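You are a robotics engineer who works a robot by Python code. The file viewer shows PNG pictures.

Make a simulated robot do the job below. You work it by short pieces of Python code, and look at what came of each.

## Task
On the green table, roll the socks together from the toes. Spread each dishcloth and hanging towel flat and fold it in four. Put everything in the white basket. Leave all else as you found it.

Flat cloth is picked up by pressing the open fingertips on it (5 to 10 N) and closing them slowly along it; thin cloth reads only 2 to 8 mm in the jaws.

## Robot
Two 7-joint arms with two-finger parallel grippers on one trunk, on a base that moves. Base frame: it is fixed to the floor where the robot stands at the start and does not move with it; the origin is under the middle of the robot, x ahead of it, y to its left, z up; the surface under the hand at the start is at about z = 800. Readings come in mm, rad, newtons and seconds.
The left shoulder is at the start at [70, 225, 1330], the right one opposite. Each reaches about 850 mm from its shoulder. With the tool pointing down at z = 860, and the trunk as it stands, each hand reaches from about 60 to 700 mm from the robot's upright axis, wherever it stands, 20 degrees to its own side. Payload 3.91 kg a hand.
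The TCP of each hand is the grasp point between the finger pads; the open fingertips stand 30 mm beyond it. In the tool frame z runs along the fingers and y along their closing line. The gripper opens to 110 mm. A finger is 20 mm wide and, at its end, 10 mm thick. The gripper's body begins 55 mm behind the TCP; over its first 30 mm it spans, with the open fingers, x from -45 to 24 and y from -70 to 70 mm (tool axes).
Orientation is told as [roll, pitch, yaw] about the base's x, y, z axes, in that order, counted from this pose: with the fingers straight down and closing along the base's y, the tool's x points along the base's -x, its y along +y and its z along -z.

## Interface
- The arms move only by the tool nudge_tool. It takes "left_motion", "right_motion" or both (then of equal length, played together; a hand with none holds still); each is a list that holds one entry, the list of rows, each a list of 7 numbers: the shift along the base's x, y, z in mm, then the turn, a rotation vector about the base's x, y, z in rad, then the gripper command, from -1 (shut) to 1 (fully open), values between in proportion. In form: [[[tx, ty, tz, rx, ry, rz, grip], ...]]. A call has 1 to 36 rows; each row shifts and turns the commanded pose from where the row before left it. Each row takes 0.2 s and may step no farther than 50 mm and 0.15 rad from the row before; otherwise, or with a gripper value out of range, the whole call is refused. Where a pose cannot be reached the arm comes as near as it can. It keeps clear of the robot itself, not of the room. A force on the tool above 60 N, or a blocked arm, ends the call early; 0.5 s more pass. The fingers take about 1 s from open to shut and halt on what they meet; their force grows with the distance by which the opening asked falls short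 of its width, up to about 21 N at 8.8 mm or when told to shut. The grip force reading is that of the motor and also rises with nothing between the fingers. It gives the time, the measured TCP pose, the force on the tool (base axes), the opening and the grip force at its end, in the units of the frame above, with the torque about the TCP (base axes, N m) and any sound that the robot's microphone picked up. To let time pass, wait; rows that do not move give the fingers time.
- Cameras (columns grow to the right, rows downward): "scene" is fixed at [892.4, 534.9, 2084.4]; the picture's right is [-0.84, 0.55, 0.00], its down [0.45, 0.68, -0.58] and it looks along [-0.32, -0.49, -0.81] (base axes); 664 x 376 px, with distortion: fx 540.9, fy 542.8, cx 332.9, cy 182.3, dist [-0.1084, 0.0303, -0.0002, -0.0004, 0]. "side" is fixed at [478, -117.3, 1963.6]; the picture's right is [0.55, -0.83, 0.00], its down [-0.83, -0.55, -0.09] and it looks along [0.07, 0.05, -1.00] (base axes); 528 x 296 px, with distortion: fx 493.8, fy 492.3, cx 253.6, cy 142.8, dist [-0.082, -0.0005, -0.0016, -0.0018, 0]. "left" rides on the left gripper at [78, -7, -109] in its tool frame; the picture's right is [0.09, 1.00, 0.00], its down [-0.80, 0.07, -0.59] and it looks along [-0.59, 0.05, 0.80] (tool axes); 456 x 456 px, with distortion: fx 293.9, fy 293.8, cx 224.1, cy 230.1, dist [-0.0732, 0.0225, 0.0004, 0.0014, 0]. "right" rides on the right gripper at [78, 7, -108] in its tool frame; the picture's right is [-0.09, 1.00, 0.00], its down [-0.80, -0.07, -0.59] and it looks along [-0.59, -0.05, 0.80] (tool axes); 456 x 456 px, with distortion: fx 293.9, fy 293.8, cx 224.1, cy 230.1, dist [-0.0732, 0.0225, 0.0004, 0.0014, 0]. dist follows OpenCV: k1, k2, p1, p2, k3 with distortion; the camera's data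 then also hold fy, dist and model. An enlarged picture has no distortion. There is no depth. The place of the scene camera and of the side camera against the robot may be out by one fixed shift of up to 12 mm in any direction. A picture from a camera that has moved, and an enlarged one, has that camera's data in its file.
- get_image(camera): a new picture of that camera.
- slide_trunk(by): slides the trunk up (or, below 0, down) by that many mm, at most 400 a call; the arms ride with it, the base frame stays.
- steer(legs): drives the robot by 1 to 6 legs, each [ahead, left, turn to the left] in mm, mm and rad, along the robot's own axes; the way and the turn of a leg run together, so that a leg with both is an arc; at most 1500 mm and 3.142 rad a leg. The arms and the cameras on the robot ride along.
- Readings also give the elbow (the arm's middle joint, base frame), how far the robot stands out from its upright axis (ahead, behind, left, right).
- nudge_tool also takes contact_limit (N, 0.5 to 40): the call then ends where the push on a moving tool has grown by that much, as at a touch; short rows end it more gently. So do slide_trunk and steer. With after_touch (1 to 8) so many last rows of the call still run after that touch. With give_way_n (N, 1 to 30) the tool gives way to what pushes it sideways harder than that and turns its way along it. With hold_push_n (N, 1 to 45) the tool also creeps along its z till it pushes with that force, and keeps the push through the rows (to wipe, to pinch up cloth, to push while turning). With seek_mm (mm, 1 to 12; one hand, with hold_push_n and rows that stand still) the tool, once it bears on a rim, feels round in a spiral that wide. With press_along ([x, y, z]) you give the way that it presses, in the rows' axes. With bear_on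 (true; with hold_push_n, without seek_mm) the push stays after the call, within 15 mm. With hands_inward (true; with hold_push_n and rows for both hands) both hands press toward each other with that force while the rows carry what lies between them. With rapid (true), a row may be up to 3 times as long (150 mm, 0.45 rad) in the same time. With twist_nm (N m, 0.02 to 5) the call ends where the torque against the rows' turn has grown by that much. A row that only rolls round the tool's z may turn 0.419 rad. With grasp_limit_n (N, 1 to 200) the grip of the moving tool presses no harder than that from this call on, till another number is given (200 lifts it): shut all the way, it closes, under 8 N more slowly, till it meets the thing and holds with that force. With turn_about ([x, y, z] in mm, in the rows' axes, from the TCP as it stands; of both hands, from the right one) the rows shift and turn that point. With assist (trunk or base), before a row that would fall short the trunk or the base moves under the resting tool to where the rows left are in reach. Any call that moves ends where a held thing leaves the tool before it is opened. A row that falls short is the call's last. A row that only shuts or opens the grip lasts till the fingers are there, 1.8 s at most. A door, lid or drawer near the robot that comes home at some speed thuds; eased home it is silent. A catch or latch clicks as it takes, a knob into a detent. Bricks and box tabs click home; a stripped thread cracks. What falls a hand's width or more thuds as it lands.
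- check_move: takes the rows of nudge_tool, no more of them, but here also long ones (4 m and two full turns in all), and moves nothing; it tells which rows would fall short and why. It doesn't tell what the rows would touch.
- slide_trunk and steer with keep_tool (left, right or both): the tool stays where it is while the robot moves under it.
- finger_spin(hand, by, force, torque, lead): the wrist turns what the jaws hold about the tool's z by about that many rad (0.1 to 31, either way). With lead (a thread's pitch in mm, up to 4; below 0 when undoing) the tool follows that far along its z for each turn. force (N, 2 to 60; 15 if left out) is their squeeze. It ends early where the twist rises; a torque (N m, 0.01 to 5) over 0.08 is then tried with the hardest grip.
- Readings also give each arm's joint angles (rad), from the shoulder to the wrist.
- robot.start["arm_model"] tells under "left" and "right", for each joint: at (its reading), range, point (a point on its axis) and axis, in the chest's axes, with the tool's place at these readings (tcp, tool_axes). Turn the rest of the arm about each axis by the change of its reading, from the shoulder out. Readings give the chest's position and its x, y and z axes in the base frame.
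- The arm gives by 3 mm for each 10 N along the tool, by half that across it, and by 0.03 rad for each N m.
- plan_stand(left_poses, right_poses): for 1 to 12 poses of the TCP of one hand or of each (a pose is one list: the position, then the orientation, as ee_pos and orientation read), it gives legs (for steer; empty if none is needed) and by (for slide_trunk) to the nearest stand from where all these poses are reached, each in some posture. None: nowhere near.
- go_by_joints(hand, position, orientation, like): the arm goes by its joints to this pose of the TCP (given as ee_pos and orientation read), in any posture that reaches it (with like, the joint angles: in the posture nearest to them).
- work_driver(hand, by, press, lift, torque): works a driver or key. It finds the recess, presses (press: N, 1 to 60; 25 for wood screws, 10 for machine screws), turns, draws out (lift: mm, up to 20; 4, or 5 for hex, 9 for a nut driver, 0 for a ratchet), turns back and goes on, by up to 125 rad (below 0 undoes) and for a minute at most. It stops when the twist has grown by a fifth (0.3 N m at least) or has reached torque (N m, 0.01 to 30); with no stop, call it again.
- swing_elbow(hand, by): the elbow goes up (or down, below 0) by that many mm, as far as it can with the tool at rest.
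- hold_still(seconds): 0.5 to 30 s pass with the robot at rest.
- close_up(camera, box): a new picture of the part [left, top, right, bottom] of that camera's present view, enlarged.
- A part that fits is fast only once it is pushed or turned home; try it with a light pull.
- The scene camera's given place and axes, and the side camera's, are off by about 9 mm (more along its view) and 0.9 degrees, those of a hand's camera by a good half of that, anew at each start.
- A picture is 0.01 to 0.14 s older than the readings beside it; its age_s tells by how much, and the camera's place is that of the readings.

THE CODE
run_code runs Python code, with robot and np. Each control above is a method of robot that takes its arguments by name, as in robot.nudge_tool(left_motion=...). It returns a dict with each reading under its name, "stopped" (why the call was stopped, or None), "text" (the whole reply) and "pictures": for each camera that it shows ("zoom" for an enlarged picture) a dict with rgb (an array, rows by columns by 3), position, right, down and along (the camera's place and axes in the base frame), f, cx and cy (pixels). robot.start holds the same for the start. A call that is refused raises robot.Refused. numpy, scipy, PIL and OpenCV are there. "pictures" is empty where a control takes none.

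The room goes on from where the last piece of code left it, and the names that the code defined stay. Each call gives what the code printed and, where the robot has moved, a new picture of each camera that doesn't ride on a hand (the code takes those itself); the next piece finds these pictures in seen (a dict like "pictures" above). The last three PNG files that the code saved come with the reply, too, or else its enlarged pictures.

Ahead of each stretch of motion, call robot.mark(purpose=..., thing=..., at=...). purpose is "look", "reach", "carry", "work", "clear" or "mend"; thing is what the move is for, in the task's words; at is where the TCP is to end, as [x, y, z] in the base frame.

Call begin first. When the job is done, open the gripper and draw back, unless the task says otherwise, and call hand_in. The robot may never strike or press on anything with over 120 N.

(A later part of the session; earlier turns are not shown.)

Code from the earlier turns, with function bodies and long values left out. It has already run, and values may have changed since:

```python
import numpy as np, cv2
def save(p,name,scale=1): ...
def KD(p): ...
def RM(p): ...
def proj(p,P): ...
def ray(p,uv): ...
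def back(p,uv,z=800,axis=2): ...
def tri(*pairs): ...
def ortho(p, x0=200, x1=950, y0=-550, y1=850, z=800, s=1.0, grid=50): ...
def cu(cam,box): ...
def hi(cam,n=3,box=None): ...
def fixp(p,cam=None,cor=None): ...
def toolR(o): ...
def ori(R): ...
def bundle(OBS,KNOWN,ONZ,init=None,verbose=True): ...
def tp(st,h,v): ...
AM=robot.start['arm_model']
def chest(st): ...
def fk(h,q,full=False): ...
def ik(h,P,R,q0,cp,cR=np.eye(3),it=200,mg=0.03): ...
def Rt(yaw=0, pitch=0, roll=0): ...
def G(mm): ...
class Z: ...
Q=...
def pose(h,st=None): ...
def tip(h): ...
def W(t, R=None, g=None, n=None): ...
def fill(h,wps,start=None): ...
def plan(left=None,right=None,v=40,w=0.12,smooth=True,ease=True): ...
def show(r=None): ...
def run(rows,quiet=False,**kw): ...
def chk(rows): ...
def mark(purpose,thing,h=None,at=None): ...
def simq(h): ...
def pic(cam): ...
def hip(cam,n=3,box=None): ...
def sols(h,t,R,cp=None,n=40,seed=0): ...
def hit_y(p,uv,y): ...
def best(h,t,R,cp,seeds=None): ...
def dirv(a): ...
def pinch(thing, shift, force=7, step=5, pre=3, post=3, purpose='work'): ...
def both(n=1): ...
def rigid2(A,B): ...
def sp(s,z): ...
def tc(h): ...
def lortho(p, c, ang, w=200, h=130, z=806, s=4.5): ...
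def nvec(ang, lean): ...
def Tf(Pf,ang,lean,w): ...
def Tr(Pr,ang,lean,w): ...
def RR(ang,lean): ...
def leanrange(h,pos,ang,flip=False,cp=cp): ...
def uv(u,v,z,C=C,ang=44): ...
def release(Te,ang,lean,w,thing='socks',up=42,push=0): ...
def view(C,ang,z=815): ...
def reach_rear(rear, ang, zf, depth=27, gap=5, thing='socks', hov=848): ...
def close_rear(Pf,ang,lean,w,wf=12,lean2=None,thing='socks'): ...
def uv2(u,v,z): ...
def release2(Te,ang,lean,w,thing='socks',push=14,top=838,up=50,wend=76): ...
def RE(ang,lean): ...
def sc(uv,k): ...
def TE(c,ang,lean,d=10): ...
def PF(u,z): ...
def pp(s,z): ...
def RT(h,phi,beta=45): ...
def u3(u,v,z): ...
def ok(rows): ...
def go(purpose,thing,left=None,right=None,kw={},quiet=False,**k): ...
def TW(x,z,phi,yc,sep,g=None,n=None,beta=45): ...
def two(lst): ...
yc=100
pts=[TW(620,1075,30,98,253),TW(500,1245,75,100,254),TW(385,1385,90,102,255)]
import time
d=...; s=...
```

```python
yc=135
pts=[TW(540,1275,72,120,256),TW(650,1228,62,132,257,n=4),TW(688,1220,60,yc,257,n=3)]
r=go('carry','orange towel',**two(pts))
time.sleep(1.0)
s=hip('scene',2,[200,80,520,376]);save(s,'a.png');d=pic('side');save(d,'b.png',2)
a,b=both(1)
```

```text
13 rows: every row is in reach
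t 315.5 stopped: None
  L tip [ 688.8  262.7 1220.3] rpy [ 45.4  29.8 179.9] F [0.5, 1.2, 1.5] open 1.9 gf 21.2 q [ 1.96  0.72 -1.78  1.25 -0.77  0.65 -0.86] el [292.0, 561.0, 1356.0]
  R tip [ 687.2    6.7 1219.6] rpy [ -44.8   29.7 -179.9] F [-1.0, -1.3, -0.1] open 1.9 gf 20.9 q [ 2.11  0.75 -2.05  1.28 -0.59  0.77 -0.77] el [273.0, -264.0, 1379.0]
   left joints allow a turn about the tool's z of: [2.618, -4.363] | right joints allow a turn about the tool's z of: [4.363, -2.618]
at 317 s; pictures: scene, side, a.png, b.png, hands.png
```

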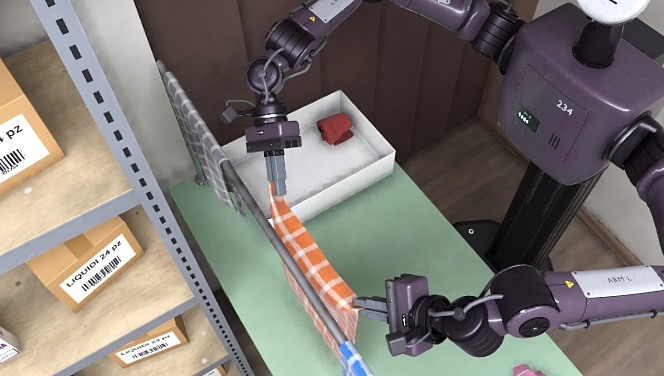

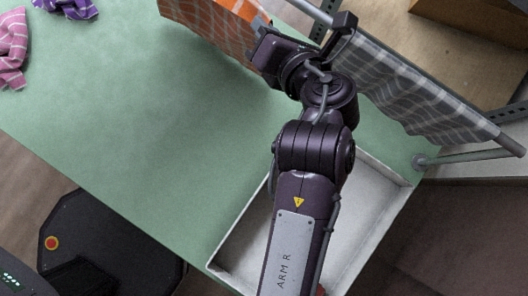

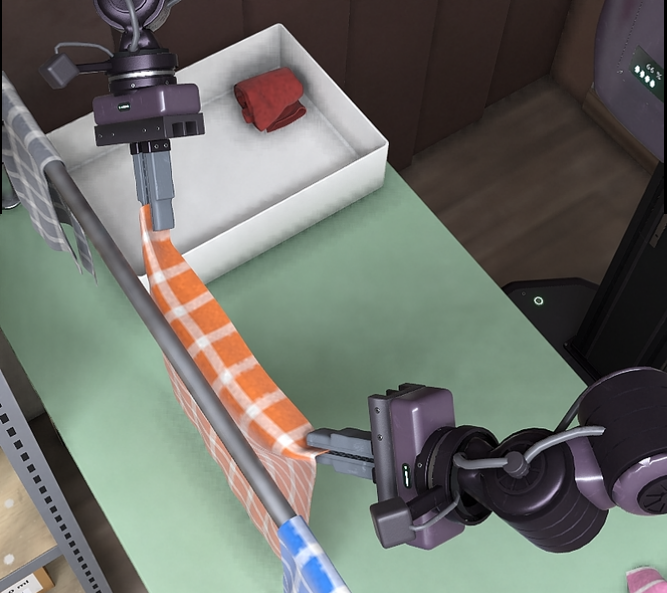

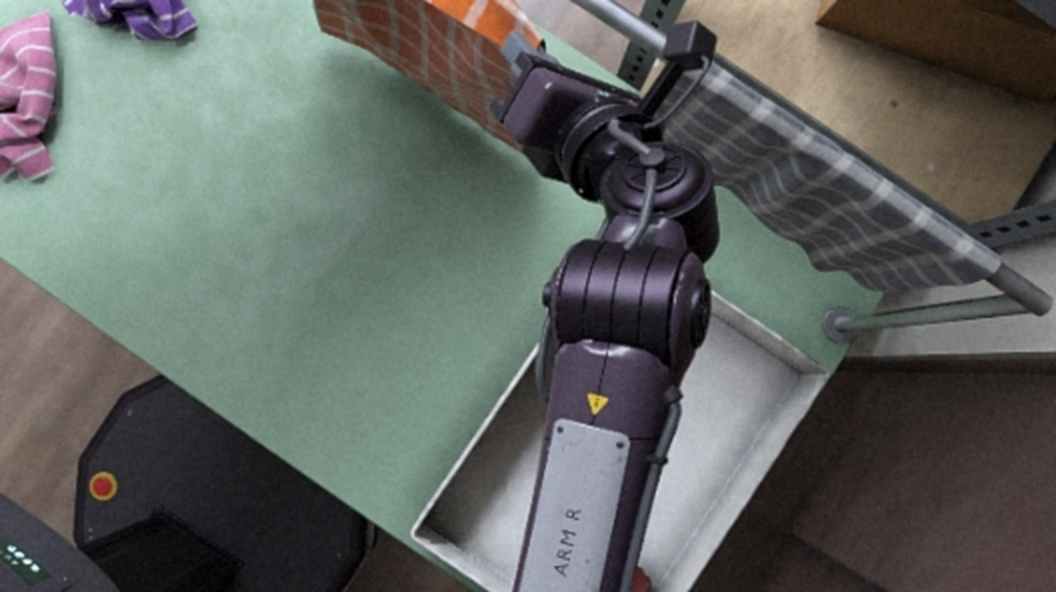

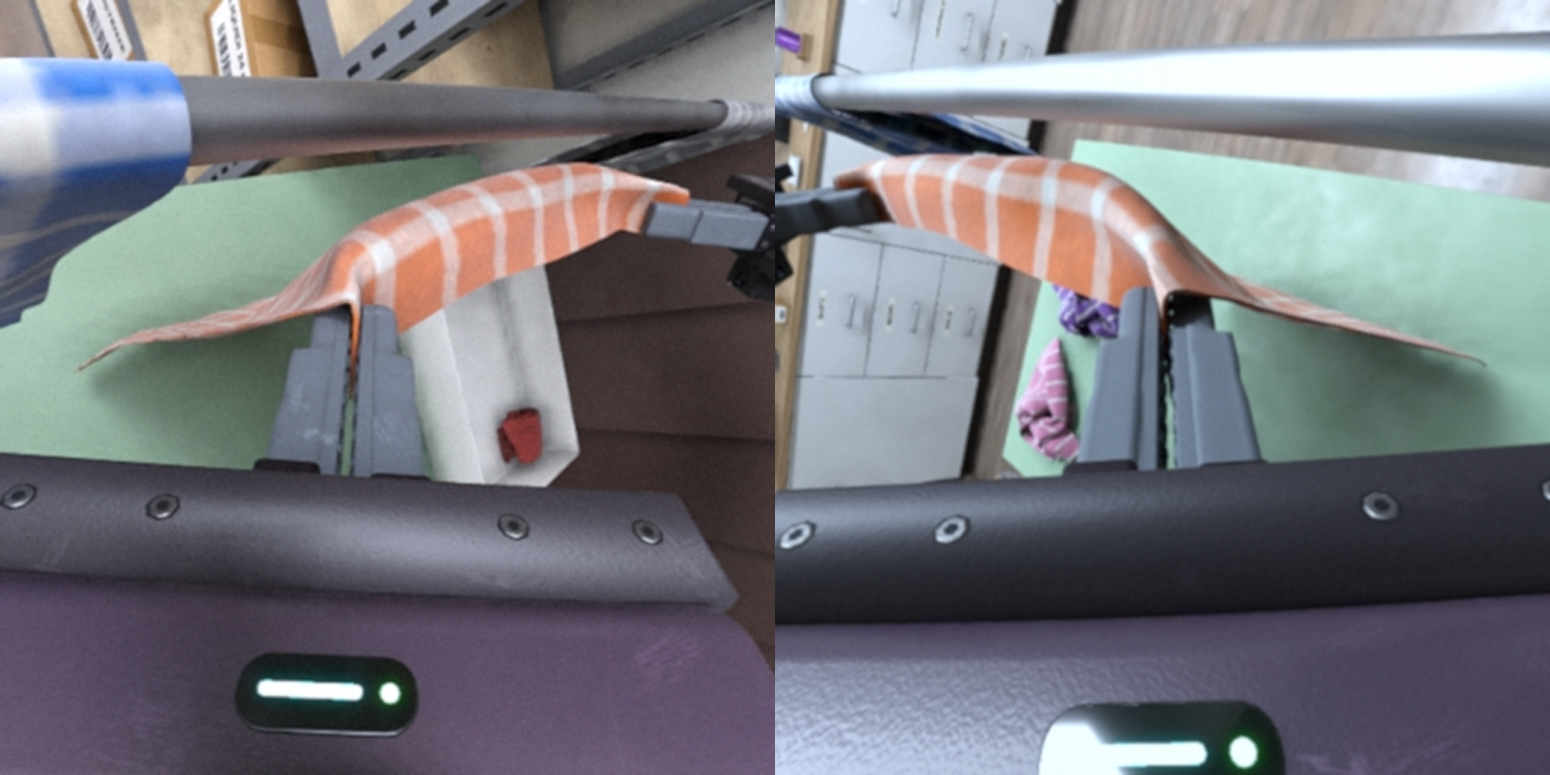

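```python
print(tri((a,(45.9,218.2)),(d,(160,15))))
pts=[TW(678,1198,60,yc,257,n=2),TW(645,1165,62,yc,257,n=2),TW(560,1090,70,yc,257,n=4)]
r=go('work','orange towel',**two(pts))
s=hip('scene',2,[200,80,520,376]);save(s,'a.png');d=pic('side');save(ortho(d,200,850,-200,450,800,1.3),'b.png')
a,b=both(1)
```

```text
(array([688.9, 278. , 827.5]), [3.7, 3.7])
9 rows: every row is in reach
t 319.0 stopped: None
  L tip [ 560.2  264.4 1089.2] rpy [ 44.9  20.2 179.8] F [1.5, 1.3, 1.7] open 1.9 gf 20.7 q [ 1.82  1.05 -1.82  1.8  -0.7   0.44 -0.74] el [233.0, 629.0, 1305.0]
  R tip [ 559.4    6.2 1089.5] rpy [ -44.8   20.1 -179.9] F [1.1, -1.0, 0.9] open 1.9 gf 20.7 q [ 2.06  1.08 -2.14  1.8  -0.56  0.55 -0.73] el [214.0, -328.0, 1334.0]
   left joints allow a turn about the tool's z of: [2.443, -3.84] | right joints allow a turn about the tool's z of: [3.84, -2.443]
at 319 s; pictures: scene, side, a.png, b.png, hands.png
```

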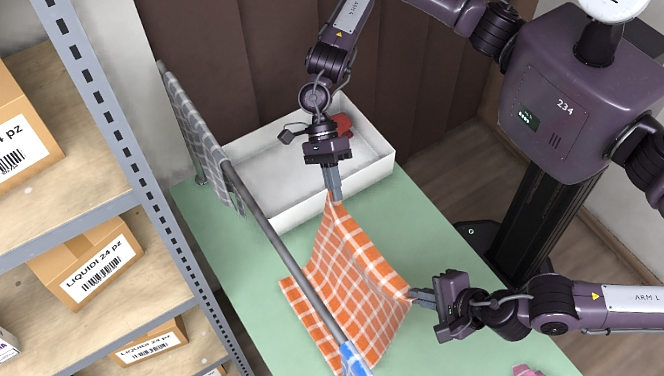

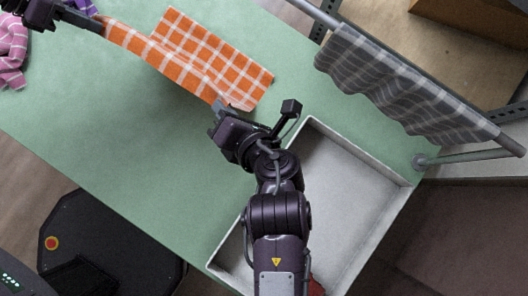

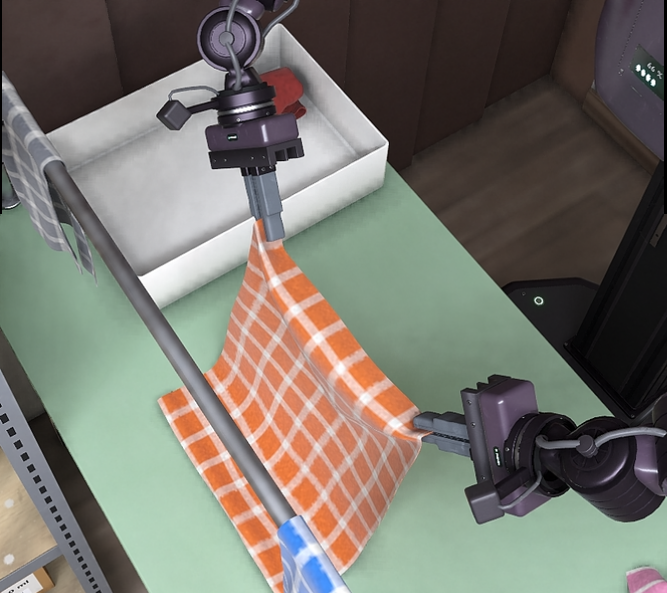

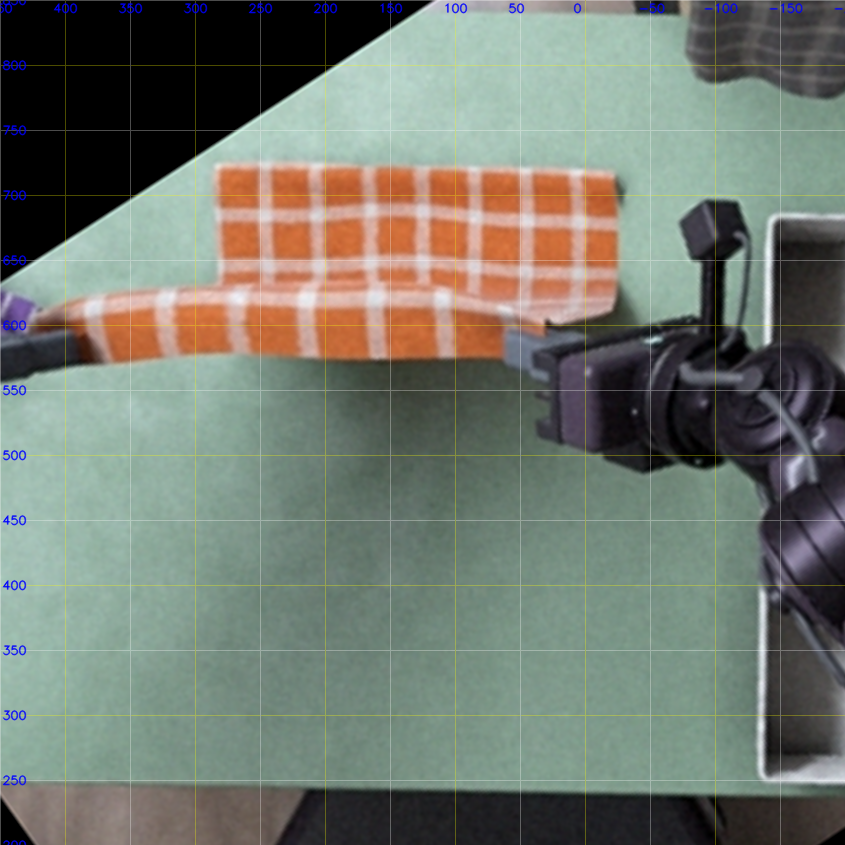

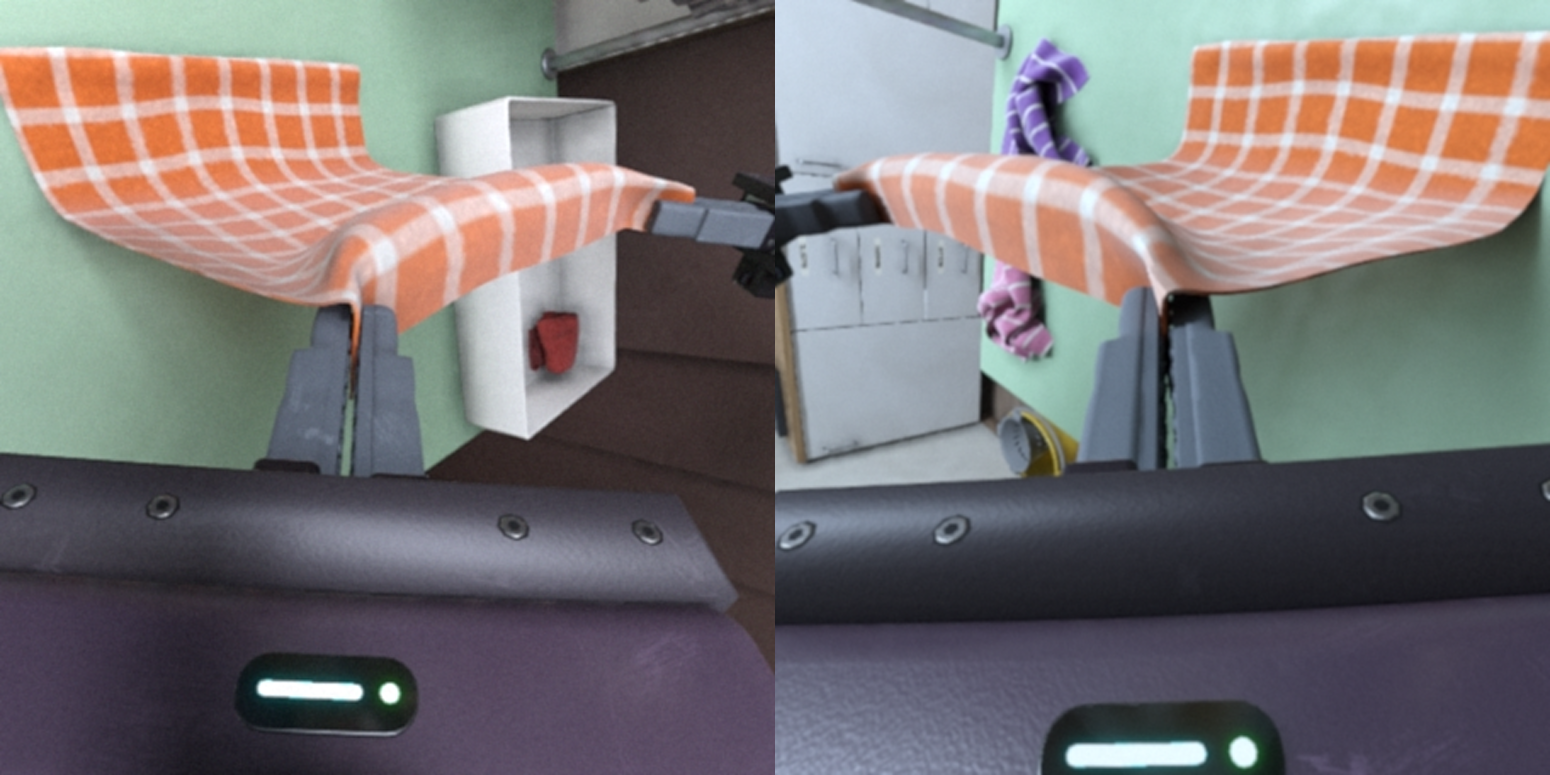

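```python
pts=[TW(410,930,85,yc-2,259),TW(320,838,90,yc-3,261,n=3),TW(283,814,90,yc-3,262,n=3)]
r=go('work','orange towel',**two(pts))
s=hip('scene',2,[200,80,560,376]);save(s,'a.png');d=pic('side');save(ortho(d,200,850,-200,450,800,1.3),'b.png')
a,b=both(1)
```

```text
13 rows: every row is in reach
t 322.8 stopped: None
  L tip [282.3 262.4 814.7] rpy [ 4.510e+01 -1.000e-01  1.798e+02] F [2.5, 0.4, 0.6] open 1.9 gf 20.6 q [ 1.24  1.22 -2.18  2.1  -0.29  0.13 -0.99] el [177.0, 655.0, 1219.0]
  R tip [283.7   1.8 814.6] rpy [ -45.2    0.4 -180. ] F [1.1, -0.2, -0.2] open 1.9 gf 21.1 q [ 1.24  1.34 -2.16  2.07 -0.35  0.23 -1.08] el [147.0, -360.0, 1230.0]
   left joints allow a turn about the tool's z of: [2.094, -4.014] | right joints allow a turn about the tool's z of: [4.014, -1.92]
at 323 s; pictures: scene, side, a.png, b.png, hands.png
```

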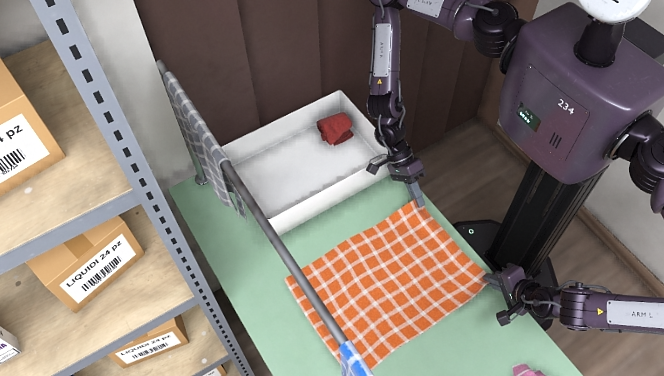

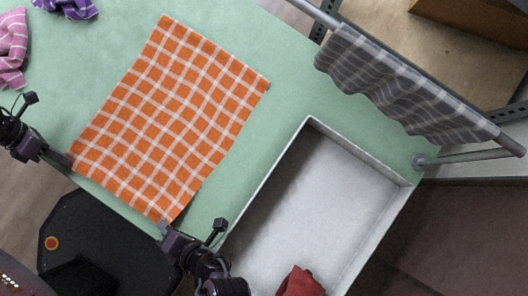

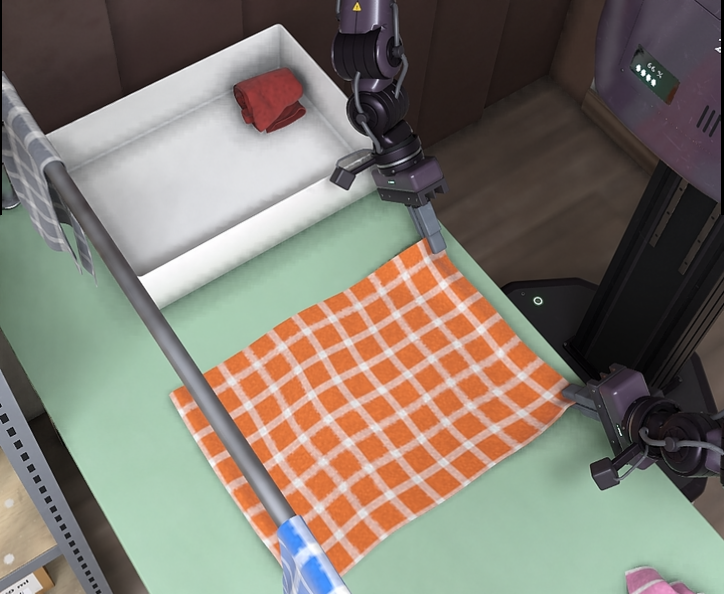

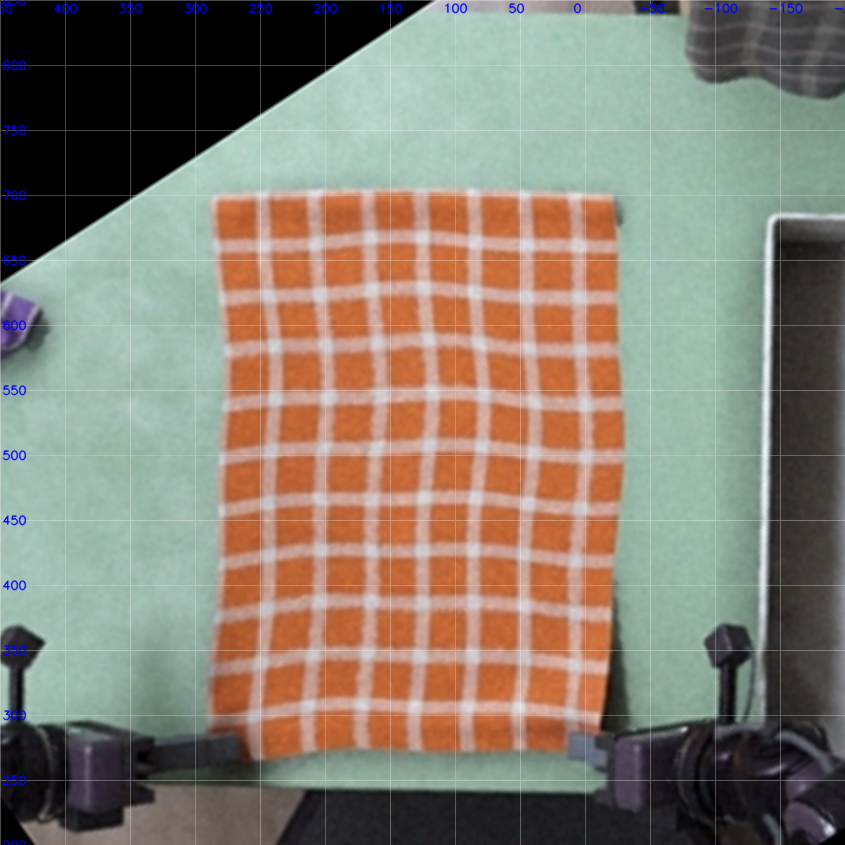

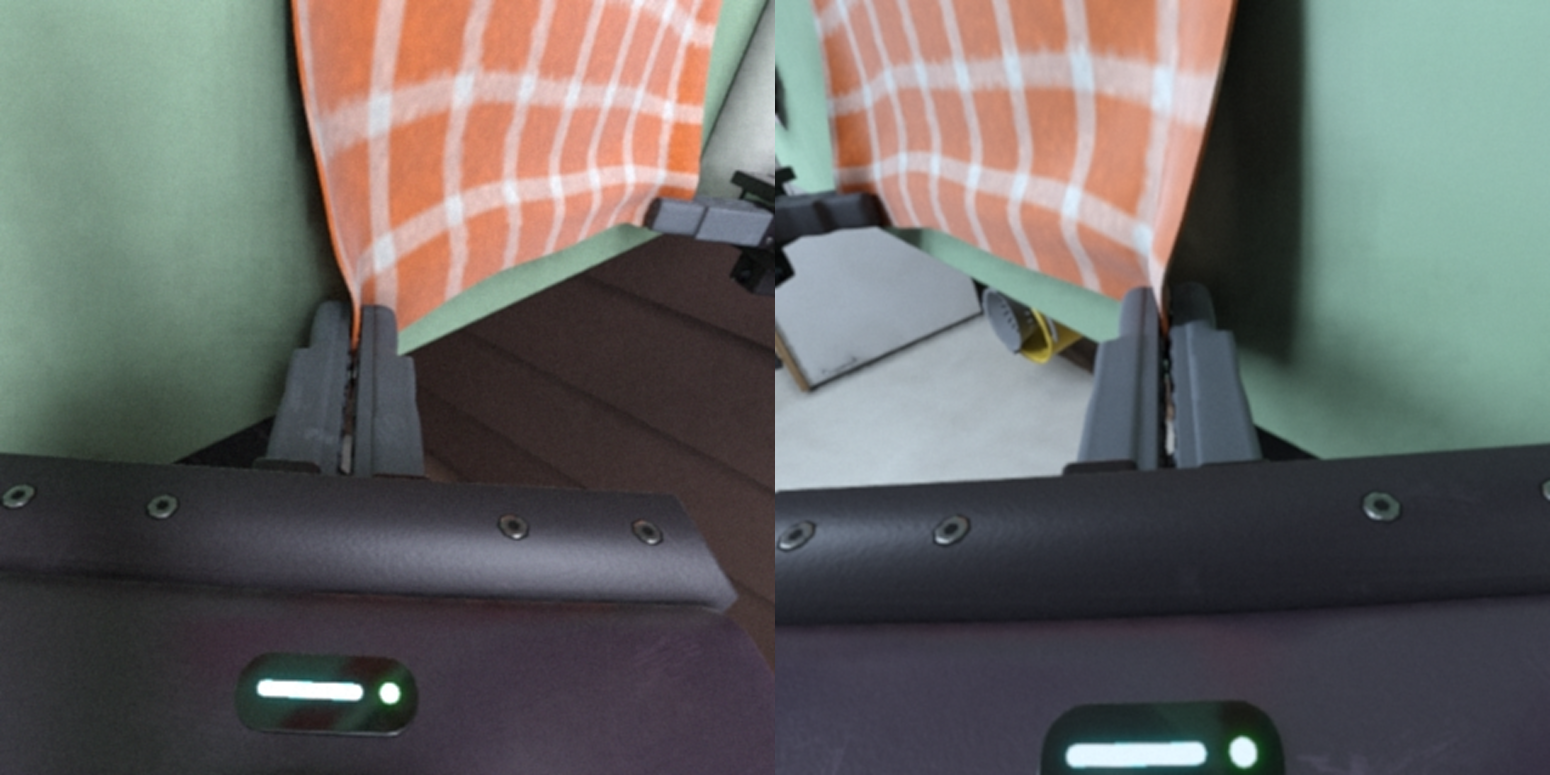

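```python
RLx=lambda lean:RR(180,lean)   # left, closing along x, camera outward; lean>0: wrist toward the robot
RRx=lambda lean:RR(0,-lean)
for xf in (688,675,660):
    L=[W((283,300,822),None,14),W((330,315,880),Rt(195,0,30),20),W((xf-20,272,860),RLx(0),30),W((xf,270,802),RLx(0),30),W((xf-60,268,900),RLx(0)),W((490,268,985),RLx(5)),W((290,268,812),RLx(25))]
    Rr=[W((283,-36,822),None,14),W((330,-40,880),Rt(165,0,-30),20),W((xf-20,-12,860),RRx(0),30),W((xf,-10,802),RRx(0),30),W((xf-60,-8,900),RRx(0)),W((490,-8,985),RRx(5)),W((290,-8,812),RRx(25))]
    print(xf);chk(plan(L,Rr));plan(L[:4],Rr[:4]);simq('left');simq('right')
plan(L,Rr);simq('left');simq('right')
```

```text
688
36 rows: left hand would fall short: row 18, 19, 20, 33, 34 (row 18: joint 3 at its end (1 is at the shoulder); short by 4.0 mm and 0.017 rad; another posture of the arm reaches the last pose; with assist the robot looks for a place from which the rows are in reach)
right hand would fall short: row 20, 25, 26, 27, 28 (row 20: the arm is stretched; short by 9.0 mm and 0.0 rad; another posture of the arm reaches the last pose; with assist the robot looks for a place from which the rows are in reach)
left q [ 1.33 -0.15 -2.54  0.25 -0.82  0.73  0.87] err 28.7 elbow [ 351.  322. 1184.] wrist [ 652.  281. 1027.]
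right q [ 1.33 -0.08 -2.54  0.24 -0.82  0.75  0.8 ] err 24.3 elbow [ 354.  -35. 1183.] wrist [ 656.  -17. 1026.]
675
36 rows: left hand would fall short: row 26, 27, 28 (row 26: joint 6 at its end (1 is at the shoulder); short by 34.0 mm and 0.017 rad; another posture of the arm reaches the last pose; with assist the robot looks for a place from which the rows are in reach)
right hand would fall short: row 23, 26, 27, 28 (row 23: the arm would meet the robot's body; short by 11.0 mm and 0.0 rad; another posture of the arm reaches the last pose; with assist the robot looks for a place from which the rows are in reach)
left q [ 1.34 -0.16 -2.54  0.26 -0.85  0.74  0.86] err 20.8 elbow [ 351.  320. 1184.] wrist [ 649.  278. 1026.]
right q [ 1.34 -0.09 -2.54  0.25 -0.86  0.76  0.79] err 16.3 elbow [ 354.  -34. 1184.] wrist [ 654.  -15. 1025.]
660
37 rows: left hand would fall short: row 12, 13, 14, 15, 16, 17, 18, 19 (row 12: the arm would meet the robot's body; short by 25.0 mm and 0.0 rad; another posture of the arm reaches the last pose; with assist the robot looks for a place from which the rows are in reach)
left q [ 1.34 -0.16 -2.54  0.27 -0.89  0.74  0.85] err 11.8 elbow [ 351.  319. 1185.] wrist [ 645.  275. 1024.]
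right q [ 1.34 -0.09 -2.54  0.26 -0.89  0.76  0.77] err 7.3 elbow [ 354.  -32. 1184.] wrist [ 650.  -12. 1023.]
left q [ 1.52  0.23 -2.4   2.26 -1.1  -0.94  2.  ] err 11.4 elbow [ 363.  434. 1239.] wrist [ 197.  268. 1011.]
right q [ 1.55  0.56 -2.5   2.34 -0.77 -1.05  1.5 ] err 6.9 elbow [ 328. -222. 1246.] wrist [ 197.   -8. 1011.]
at 323 s; pictures: scene, side
```

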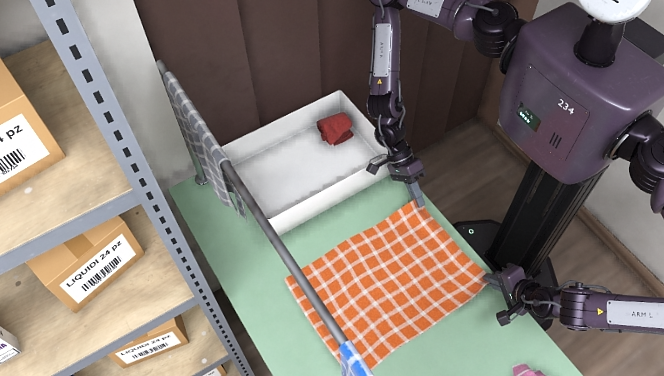

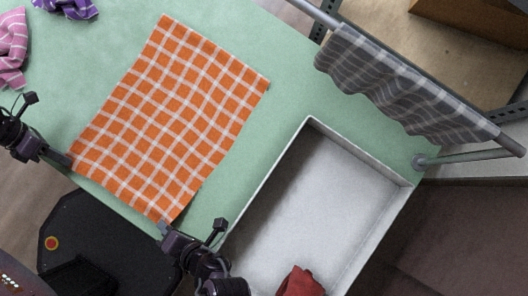

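```python
m=AM['left'];P=np.array(m['point']);print(P.round(0),np.array(m['axis']).round(2),m['at'],m['tcp'])
def marg(h,q):
    rg=np.array(AM[h]['range']);return np.minimum(q-rg[:,0],rg[:,1]-q)
for cz in (1270,1200,1130,1060):
    for h,y,R in (('left',270,RLx(0)),('right',-10,RRx(0))):
        out=[]
        for x in (240,290,400,500,600,640,660,690):
            q,e=best(h,(x,y,802),R,(6,153,cz),seeds=[[1.3,.3,-2.0,1.2,-.9,0,1.],[1.0,.6,-1.4,.6,-.9,0.6,0.5],[1.0,.9,-2.0,2.,-.5,0,1.]])
            out.append(f'{x}:{e:.0f}')
        print(cz,h,out,q.round(2))
```

```text
[[ 65. 156.   0.]
 [ 65. 226.   0.]
 [113. 256.  70.]
 [239. 313. 229.]
 [434. 107. 197.]
 [484. 134. 149.]
 [484. 134.  94.]] [[ 0.   -1.    0.  ]
 [-0.82  0.    0.57]
 [-0.54 -0.34 -0.77]
 [ 0.52  0.59 -0.62]
 [-0.56 -0.31 -0.77]
 [-0.48  0.88 -0.  ]
 [-0.01 -0.    1.  ]] [2.53177, 0.34819, -2.24519, 1.61024, -1.30394, 0.86743, 2.63859] [485.4, 134.3, -41.1]
1270 left ['240:0', '290:0', '400:0', '500:0', '600:0', '640:0', '660:11', '690:29'] [ 1.33 -0.15 -2.54  0.24 -0.82  0.73  0.87]
1270 right ['240:0', '290:0', '400:0', '500:0', '600:0', '640:0', '660:6', '690:24'] [ 1.33 -0.08 -2.54  0.24 -0.82  0.74  0.8 ]
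1200 left ['240:0', '290:0', '400:0', '500:0', '600:0', '640:0', '660:0', '690:17'] [ 1.47 -0.16 -2.54  0.3  -0.95  0.81  0.81]
1200 right ['240:0', '290:0', '400:0', '500:0', '600:0', '640:0', '660:0', '690:13'] [ 1.47 -0.09 -2.54  0.3  -0.97  0.82  0.73]
1130 left ['240:11', '290:0', '400:0', '500:0', '600:0', '640:0', '660:0', '690:12'] [ 1.61 -0.15 -2.54  0.36 -1.07  0.89  0.76]
1130 right ['240:25', '290:0', '400:0', '500:0', '600:0', '640:0', '660:0', '690:9'] [ 1.6  -0.08 -2.54  0.36 -1.1   0.89  0.67]
1060 left ['240:27', '290:0', '400:0', '500:0', '600:0', '640:0', '660:0', '690:13'] [ 1.75 -0.15 -2.54  0.42 -1.17  0.95  0.71]
1060 right ['240:42', '290:8', '400:0', '500:0', '600:0', '640:0', '660:0', '690:9'] [ 1.74 -0.07 -2.54  0.42 -1.21  0.95  0.61]
at 323 s; pictures: none, as the robot has not moved
```

```python
for dx in (50,60,70):
  for ln in (10,):
    xf=688-dx
    L=[W((283,300,822),None,14),W((330,315,880),Rt(195,0,30),20),W((xf-20,272,860),RLx(0),30),W((xf,270,802),RLx(0),30),W((xf-60,268,900),RLx(0)),W((490-dx,268,985),RLx(0)),W((292-dx,268,812),RLx(ln))]
    Rr=[W((283,-36,822),None,14),W((330,-40,880),Rt(165,0,-30),20),W((xf-20,-12,860),RRx(0),30),W((xf,-10,802),RRx(0),30),W((xf-60,-8,900),RRx(0)),W((490-dx,-8,985),RRx(0)),W((292-dx,-8,812),RRx(ln))]
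    print(dx,ln);chk(plan(L,Rr));simq('left');simq('right')
```

```text
50 10
36 rows: every row is in reach
left q [ 1.51  0.38 -2.31  2.31 -1.04 -0.7   1.82] err 0.0 elbow [ 352.  475. 1239.] wrist [ 204.  268. 1029.]
right q [ 1.42  0.74 -2.27  2.36 -1.   -0.8   1.47] err 0.0 elbow [ 297. -261. 1222.] wrist [ 204.   -8. 1029.]
60 10
36 rows: every row is in reach
left q [ 1.38  0.46 -2.2   2.31 -1.17 -0.77  1.8 ] err 0.0 elbow [ 338.  497. 1205.] wrist [ 194.  268. 1029.]
right q [ 1.32  0.79 -2.18  2.38 -1.07 -0.85  1.45] err 0.0 elbow [ 281. -273. 1202.] wrist [ 194.   -8. 1029.]
70 10
36 rows: every row is in reach
left q [ 1.32  0.47 -2.16  2.32 -1.23 -0.81  1.83] err 0.0 elbow [ 332.  500. 1189.] wrist [ 184.  268. 1029.]
right q [ 1.28  0.8  -2.16  2.39 -1.09 -0.89  1.47] err 0.0 elbow [ 277. -274. 1194.] wrist [ 184.   -8. 1029.]
at 323 s; pictures: scene, side
```

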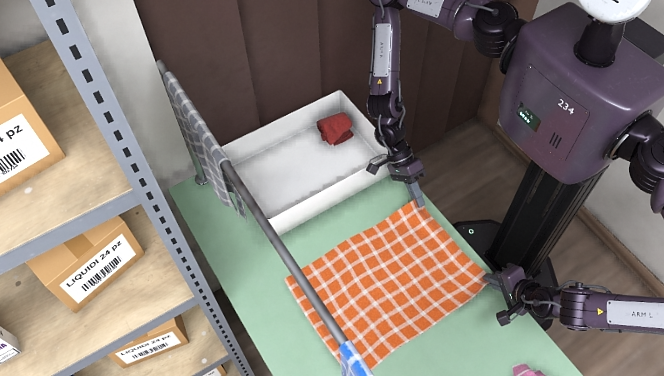

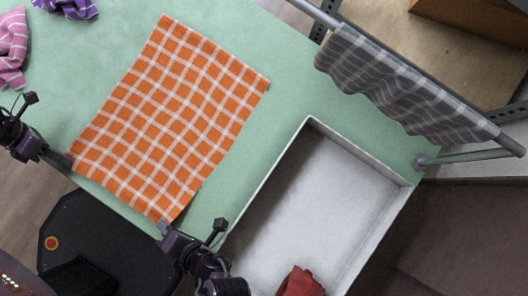

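```python
tl,tr=tip('left'),tip('right')
L=[W(tl+[0,0,3],None,14,n=3),W(tl+[0,27,27],None,18,n=3),W(tl+[35,32,75],Rt(195,0,32),24,n=3)]
Rr=[W(tr+[0,0,3],None,14,n=3),W(tr+[0,-27,27],None,18,n=3),W(tr+[35,-30,75],Rt(165,0,-32),24,n=3)]
r=go('clear','orange towel',left=L,right=Rr)
robot.mark(purpose='reach',thing='orange towel',at=list((pose('left')[0]+[60,0,0]).round(1)))
r=robot.steer(legs=[[60,0,0]]);Q.st=r;show();print(r['chest position'],r['chest axes'])
d=hip('side',2,[40,0,320,250]);save(ortho(d,220,780,-100,360,802,1.8),'b.png')
```

```text
10 rows: every row is in reach
t 330.9 stopped: None
  L tip [317.5 294.4 889.4] rpy [ 3.21e+01  1.00e-01 -1.65e+02] F [0.2, -0.2, 1.2] open 23.2 gf 0.0 q [ 1.44  1.4  -2.03  2.36 -0.64 -0.14 -0.58] el [137.0, 671.0, 1251.0]
  R tip [318.9 -28.3 889.3] rpy [-31.7   0.  164.9] F [1.6, -0.8, 1.6] open 24.0 gf 0.0 q [ 1.42  1.53 -1.98  2.33 -0.7  -0.05 -0.68] el [99.0, -371.0, 1256.0]
   left joints allow a turn about the tool's z of: [2.443, -3.491] | right joints allow a turn about the tool's z of: [3.665, -2.269]
t 332.5 stopped: None
  L tip [379.2 294.4 889.3] rpy [  31.7    0.  -165. ] F [-0.2, -0.9, 1.0] open 23.2 gf 0.0 q [ 1.44  1.4  -2.02  2.36 -0.65 -0.15 -0.57] el [199.0, 671.0, 1251.0]
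  R tip [380.3 -28.7 888.9] rpy [-31.9  -0.4 164.8] F [0.8, -2.8, 0.3] open 24.0 gf 0.1 q [ 1.42  1.53 -1.98  2.33 -0.7  -0.04 -0.68] el [160.0, -371.0, 1256.0]
[64.9, 153.2, 1268.1] [[1.0, -0.0002, -0.0032], [0.0002, 1.0, 0.0001], [0.0032, -0.0001, 1.0]]
at 332 s; pictures: scene, side, b.png
```

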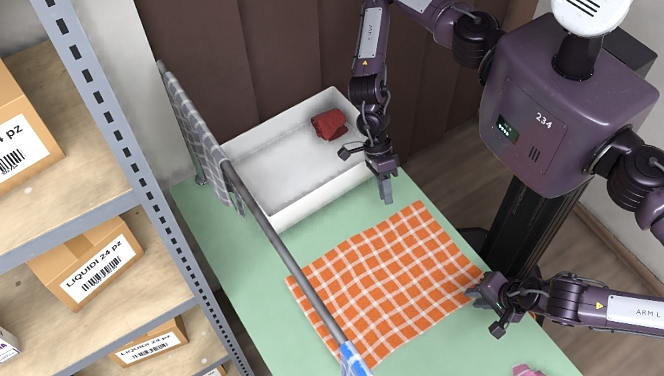

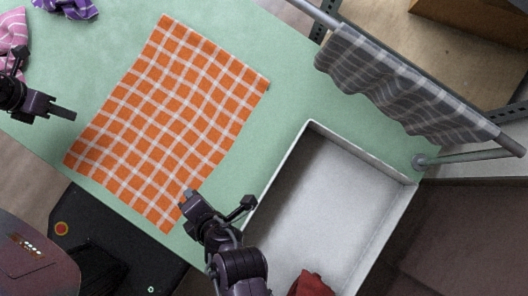

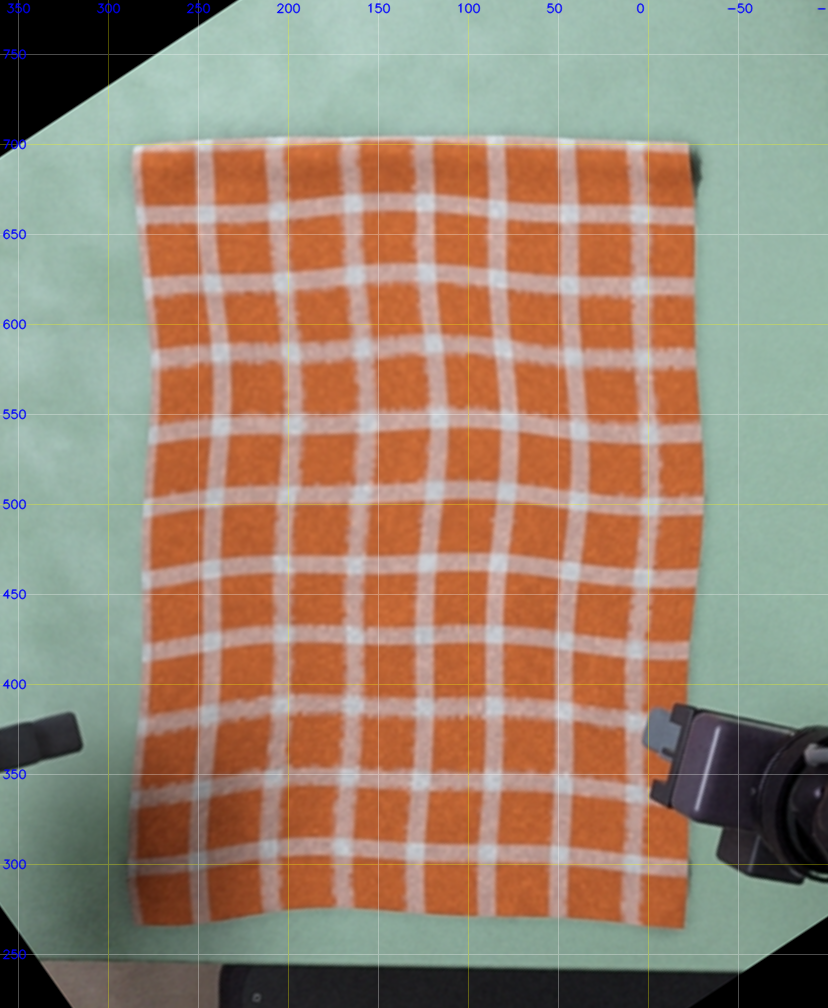

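```python
p0=dict(robot.start['pictures']['scene']);p0['cam']='scene';p0=fixp(p0)
s=pic('scene')
A=ortho(p0,220,720,-480,-80,899,1.5);B=ortho(s,220,720,-480,-80,899,1.5)
save(np.hstack([A,B]),'a.png')
save(hip('scene',4,[290,60,450,220]),'b.png')
print(Q.st['text'])
```

```text
t: 332.5
left_ee_pos: [375.1, 309.6, 914.8]
left_orientation: [0.553, 0.0, -2.88]
left_ft_force: [-0.2, -0.9, 1.0]
left_moment: [0.16, 0.03, 0.1]
left_opening: 23.2
left_grasp_force: 0.0
left_joint angles: [1.443, 1.396, -2.025, 2.361, -0.648, -0.148, -0.572]
left_elbow: [199.0, 671.0, 1251.0]
right_ee_pos: [376.3, -44.0, 914.4]
right_orientation: [-0.557, -0.007, 2.876]
right_ft_force: [0.8, -2.8, 0.3]
right_moment: [0.33, 0.08, 0.17]
right_opening: 24.0
right_grasp_force: 0.1
right_joint angles: [1.421, 1.531, -1.981, 2.328, -0.695, -0.038, -0.684]
right_elbow: [160.0, -371.0, 1256.0]
trunk travel left (down, up): [-763.0, 177.0]
robot x, y, heading: [62.9, 151.5, 0.001]
stands out: [400.0, 260.0, 590.0, 590.0]
chest position: [64.9, 153.2, 1268.1]
chest axes: [[1.0, -0.0002, -0.0032], [0.0002, 1.0, 0.0001], [0.0032, -0.0001, 1.0]]
at 332 s; pictures: a.png, b.png
```

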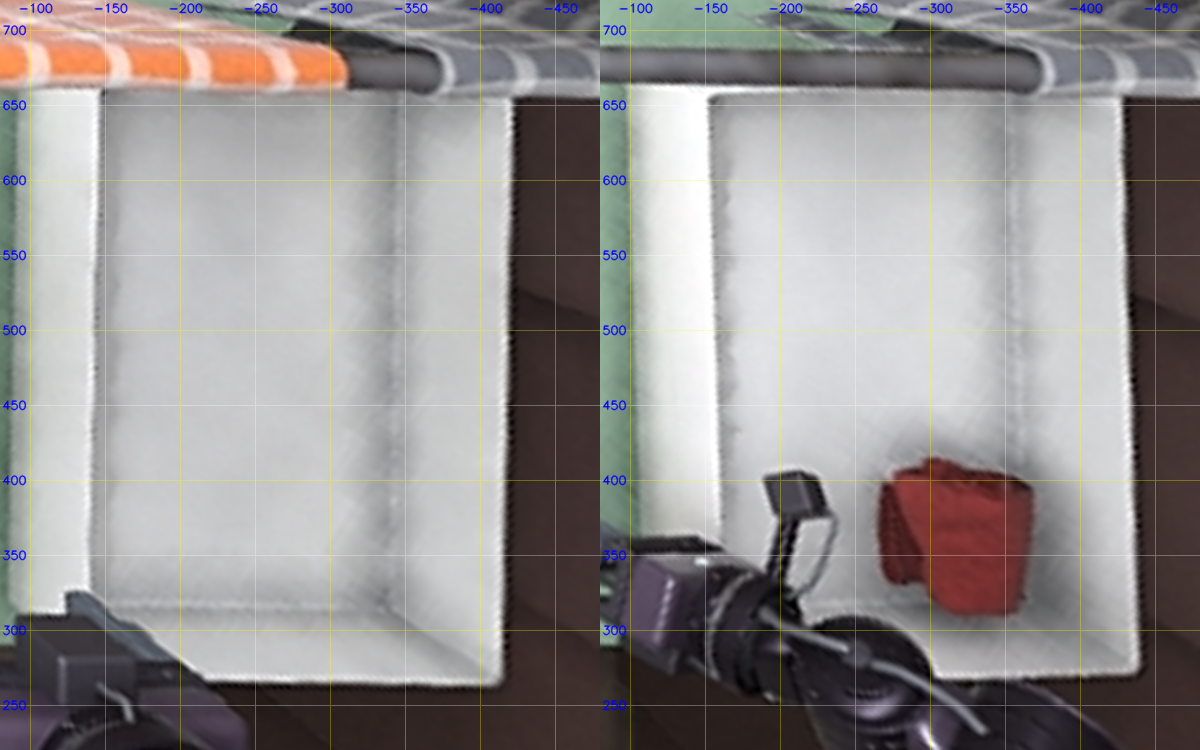

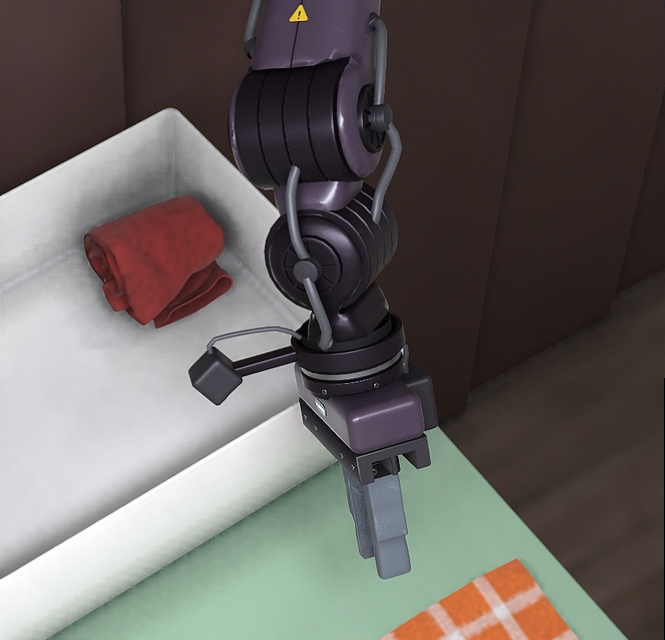

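```python
L=[W((560,280,885),Rt(245,0,8),26),W((678,273,826),RLx(0),26,n=5)]
Rr=[W((560,-16,885),Rt(115,0,-8),26),W((679,-10,826),RRx(0),26,n=5)]
r=go('reach','orange towel',left=L,right=Rr)
a,b=both(2)
def ov(p,h,z=802,w=120,s=5,c=None):
    t=tip(h) if c is None else np.array(c,float)
    im=ortho(p,t[0]-w/2,t[0]+w/2,t[1]-w/2,t[1]+w/2,z,s,10 if False else 20)
    P,R=pose(h);o=Q.st[h+'_opening']
    for sg in (-1,1):
        pts=np.array([tip(h)+R[:,0]*u+sg*R[:,1]*v for u,v in ((-10,o/2),(10,o/2),(10,o/2+10),(-10,o/2+10))])
        uv=np.c_[(t[1]+w/2-pts[:,1])*s,(t[0]+w/2-pts[:,0])*s].astype(np.int32)
        cv2.polylines(im,[uv],True,(0,255,0),1,cv2.LINE_AA)
    return im
save(np.hstack([ov(a,'left'),ov(b,'right')]),'a.png')
```

```text
15 rows: every row is in reach
t 336.5 stopped: None
  L tip [678.1 273.  826.1] rpy [  0.1  -0.1 -90. ] F [0.8, 0.3, 1.0] open 26.2 gf 0.1 q [ 1.4   0.11 -1.86  0.67 -1.24  0.13  0.61] el [426.0, 393.0, 1212.0]
  R tip [679.2 -10.5 826.4] rpy [ 0.1  0.  90.2] F [1.0, -0.3, 1.4] open 27.0 gf 0.1 q [ 1.4   0.22 -1.84  0.72 -1.24  0.11  0.54] el [423.0, -117.0, 1213.0]
   left joints allow a turn about the tool's z of: [4.014, -2.793] | right joints allow a turn about the tool's z of: [2.793, -4.014]
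at 337 s; pictures: scene, side, hands.png, a.png
```

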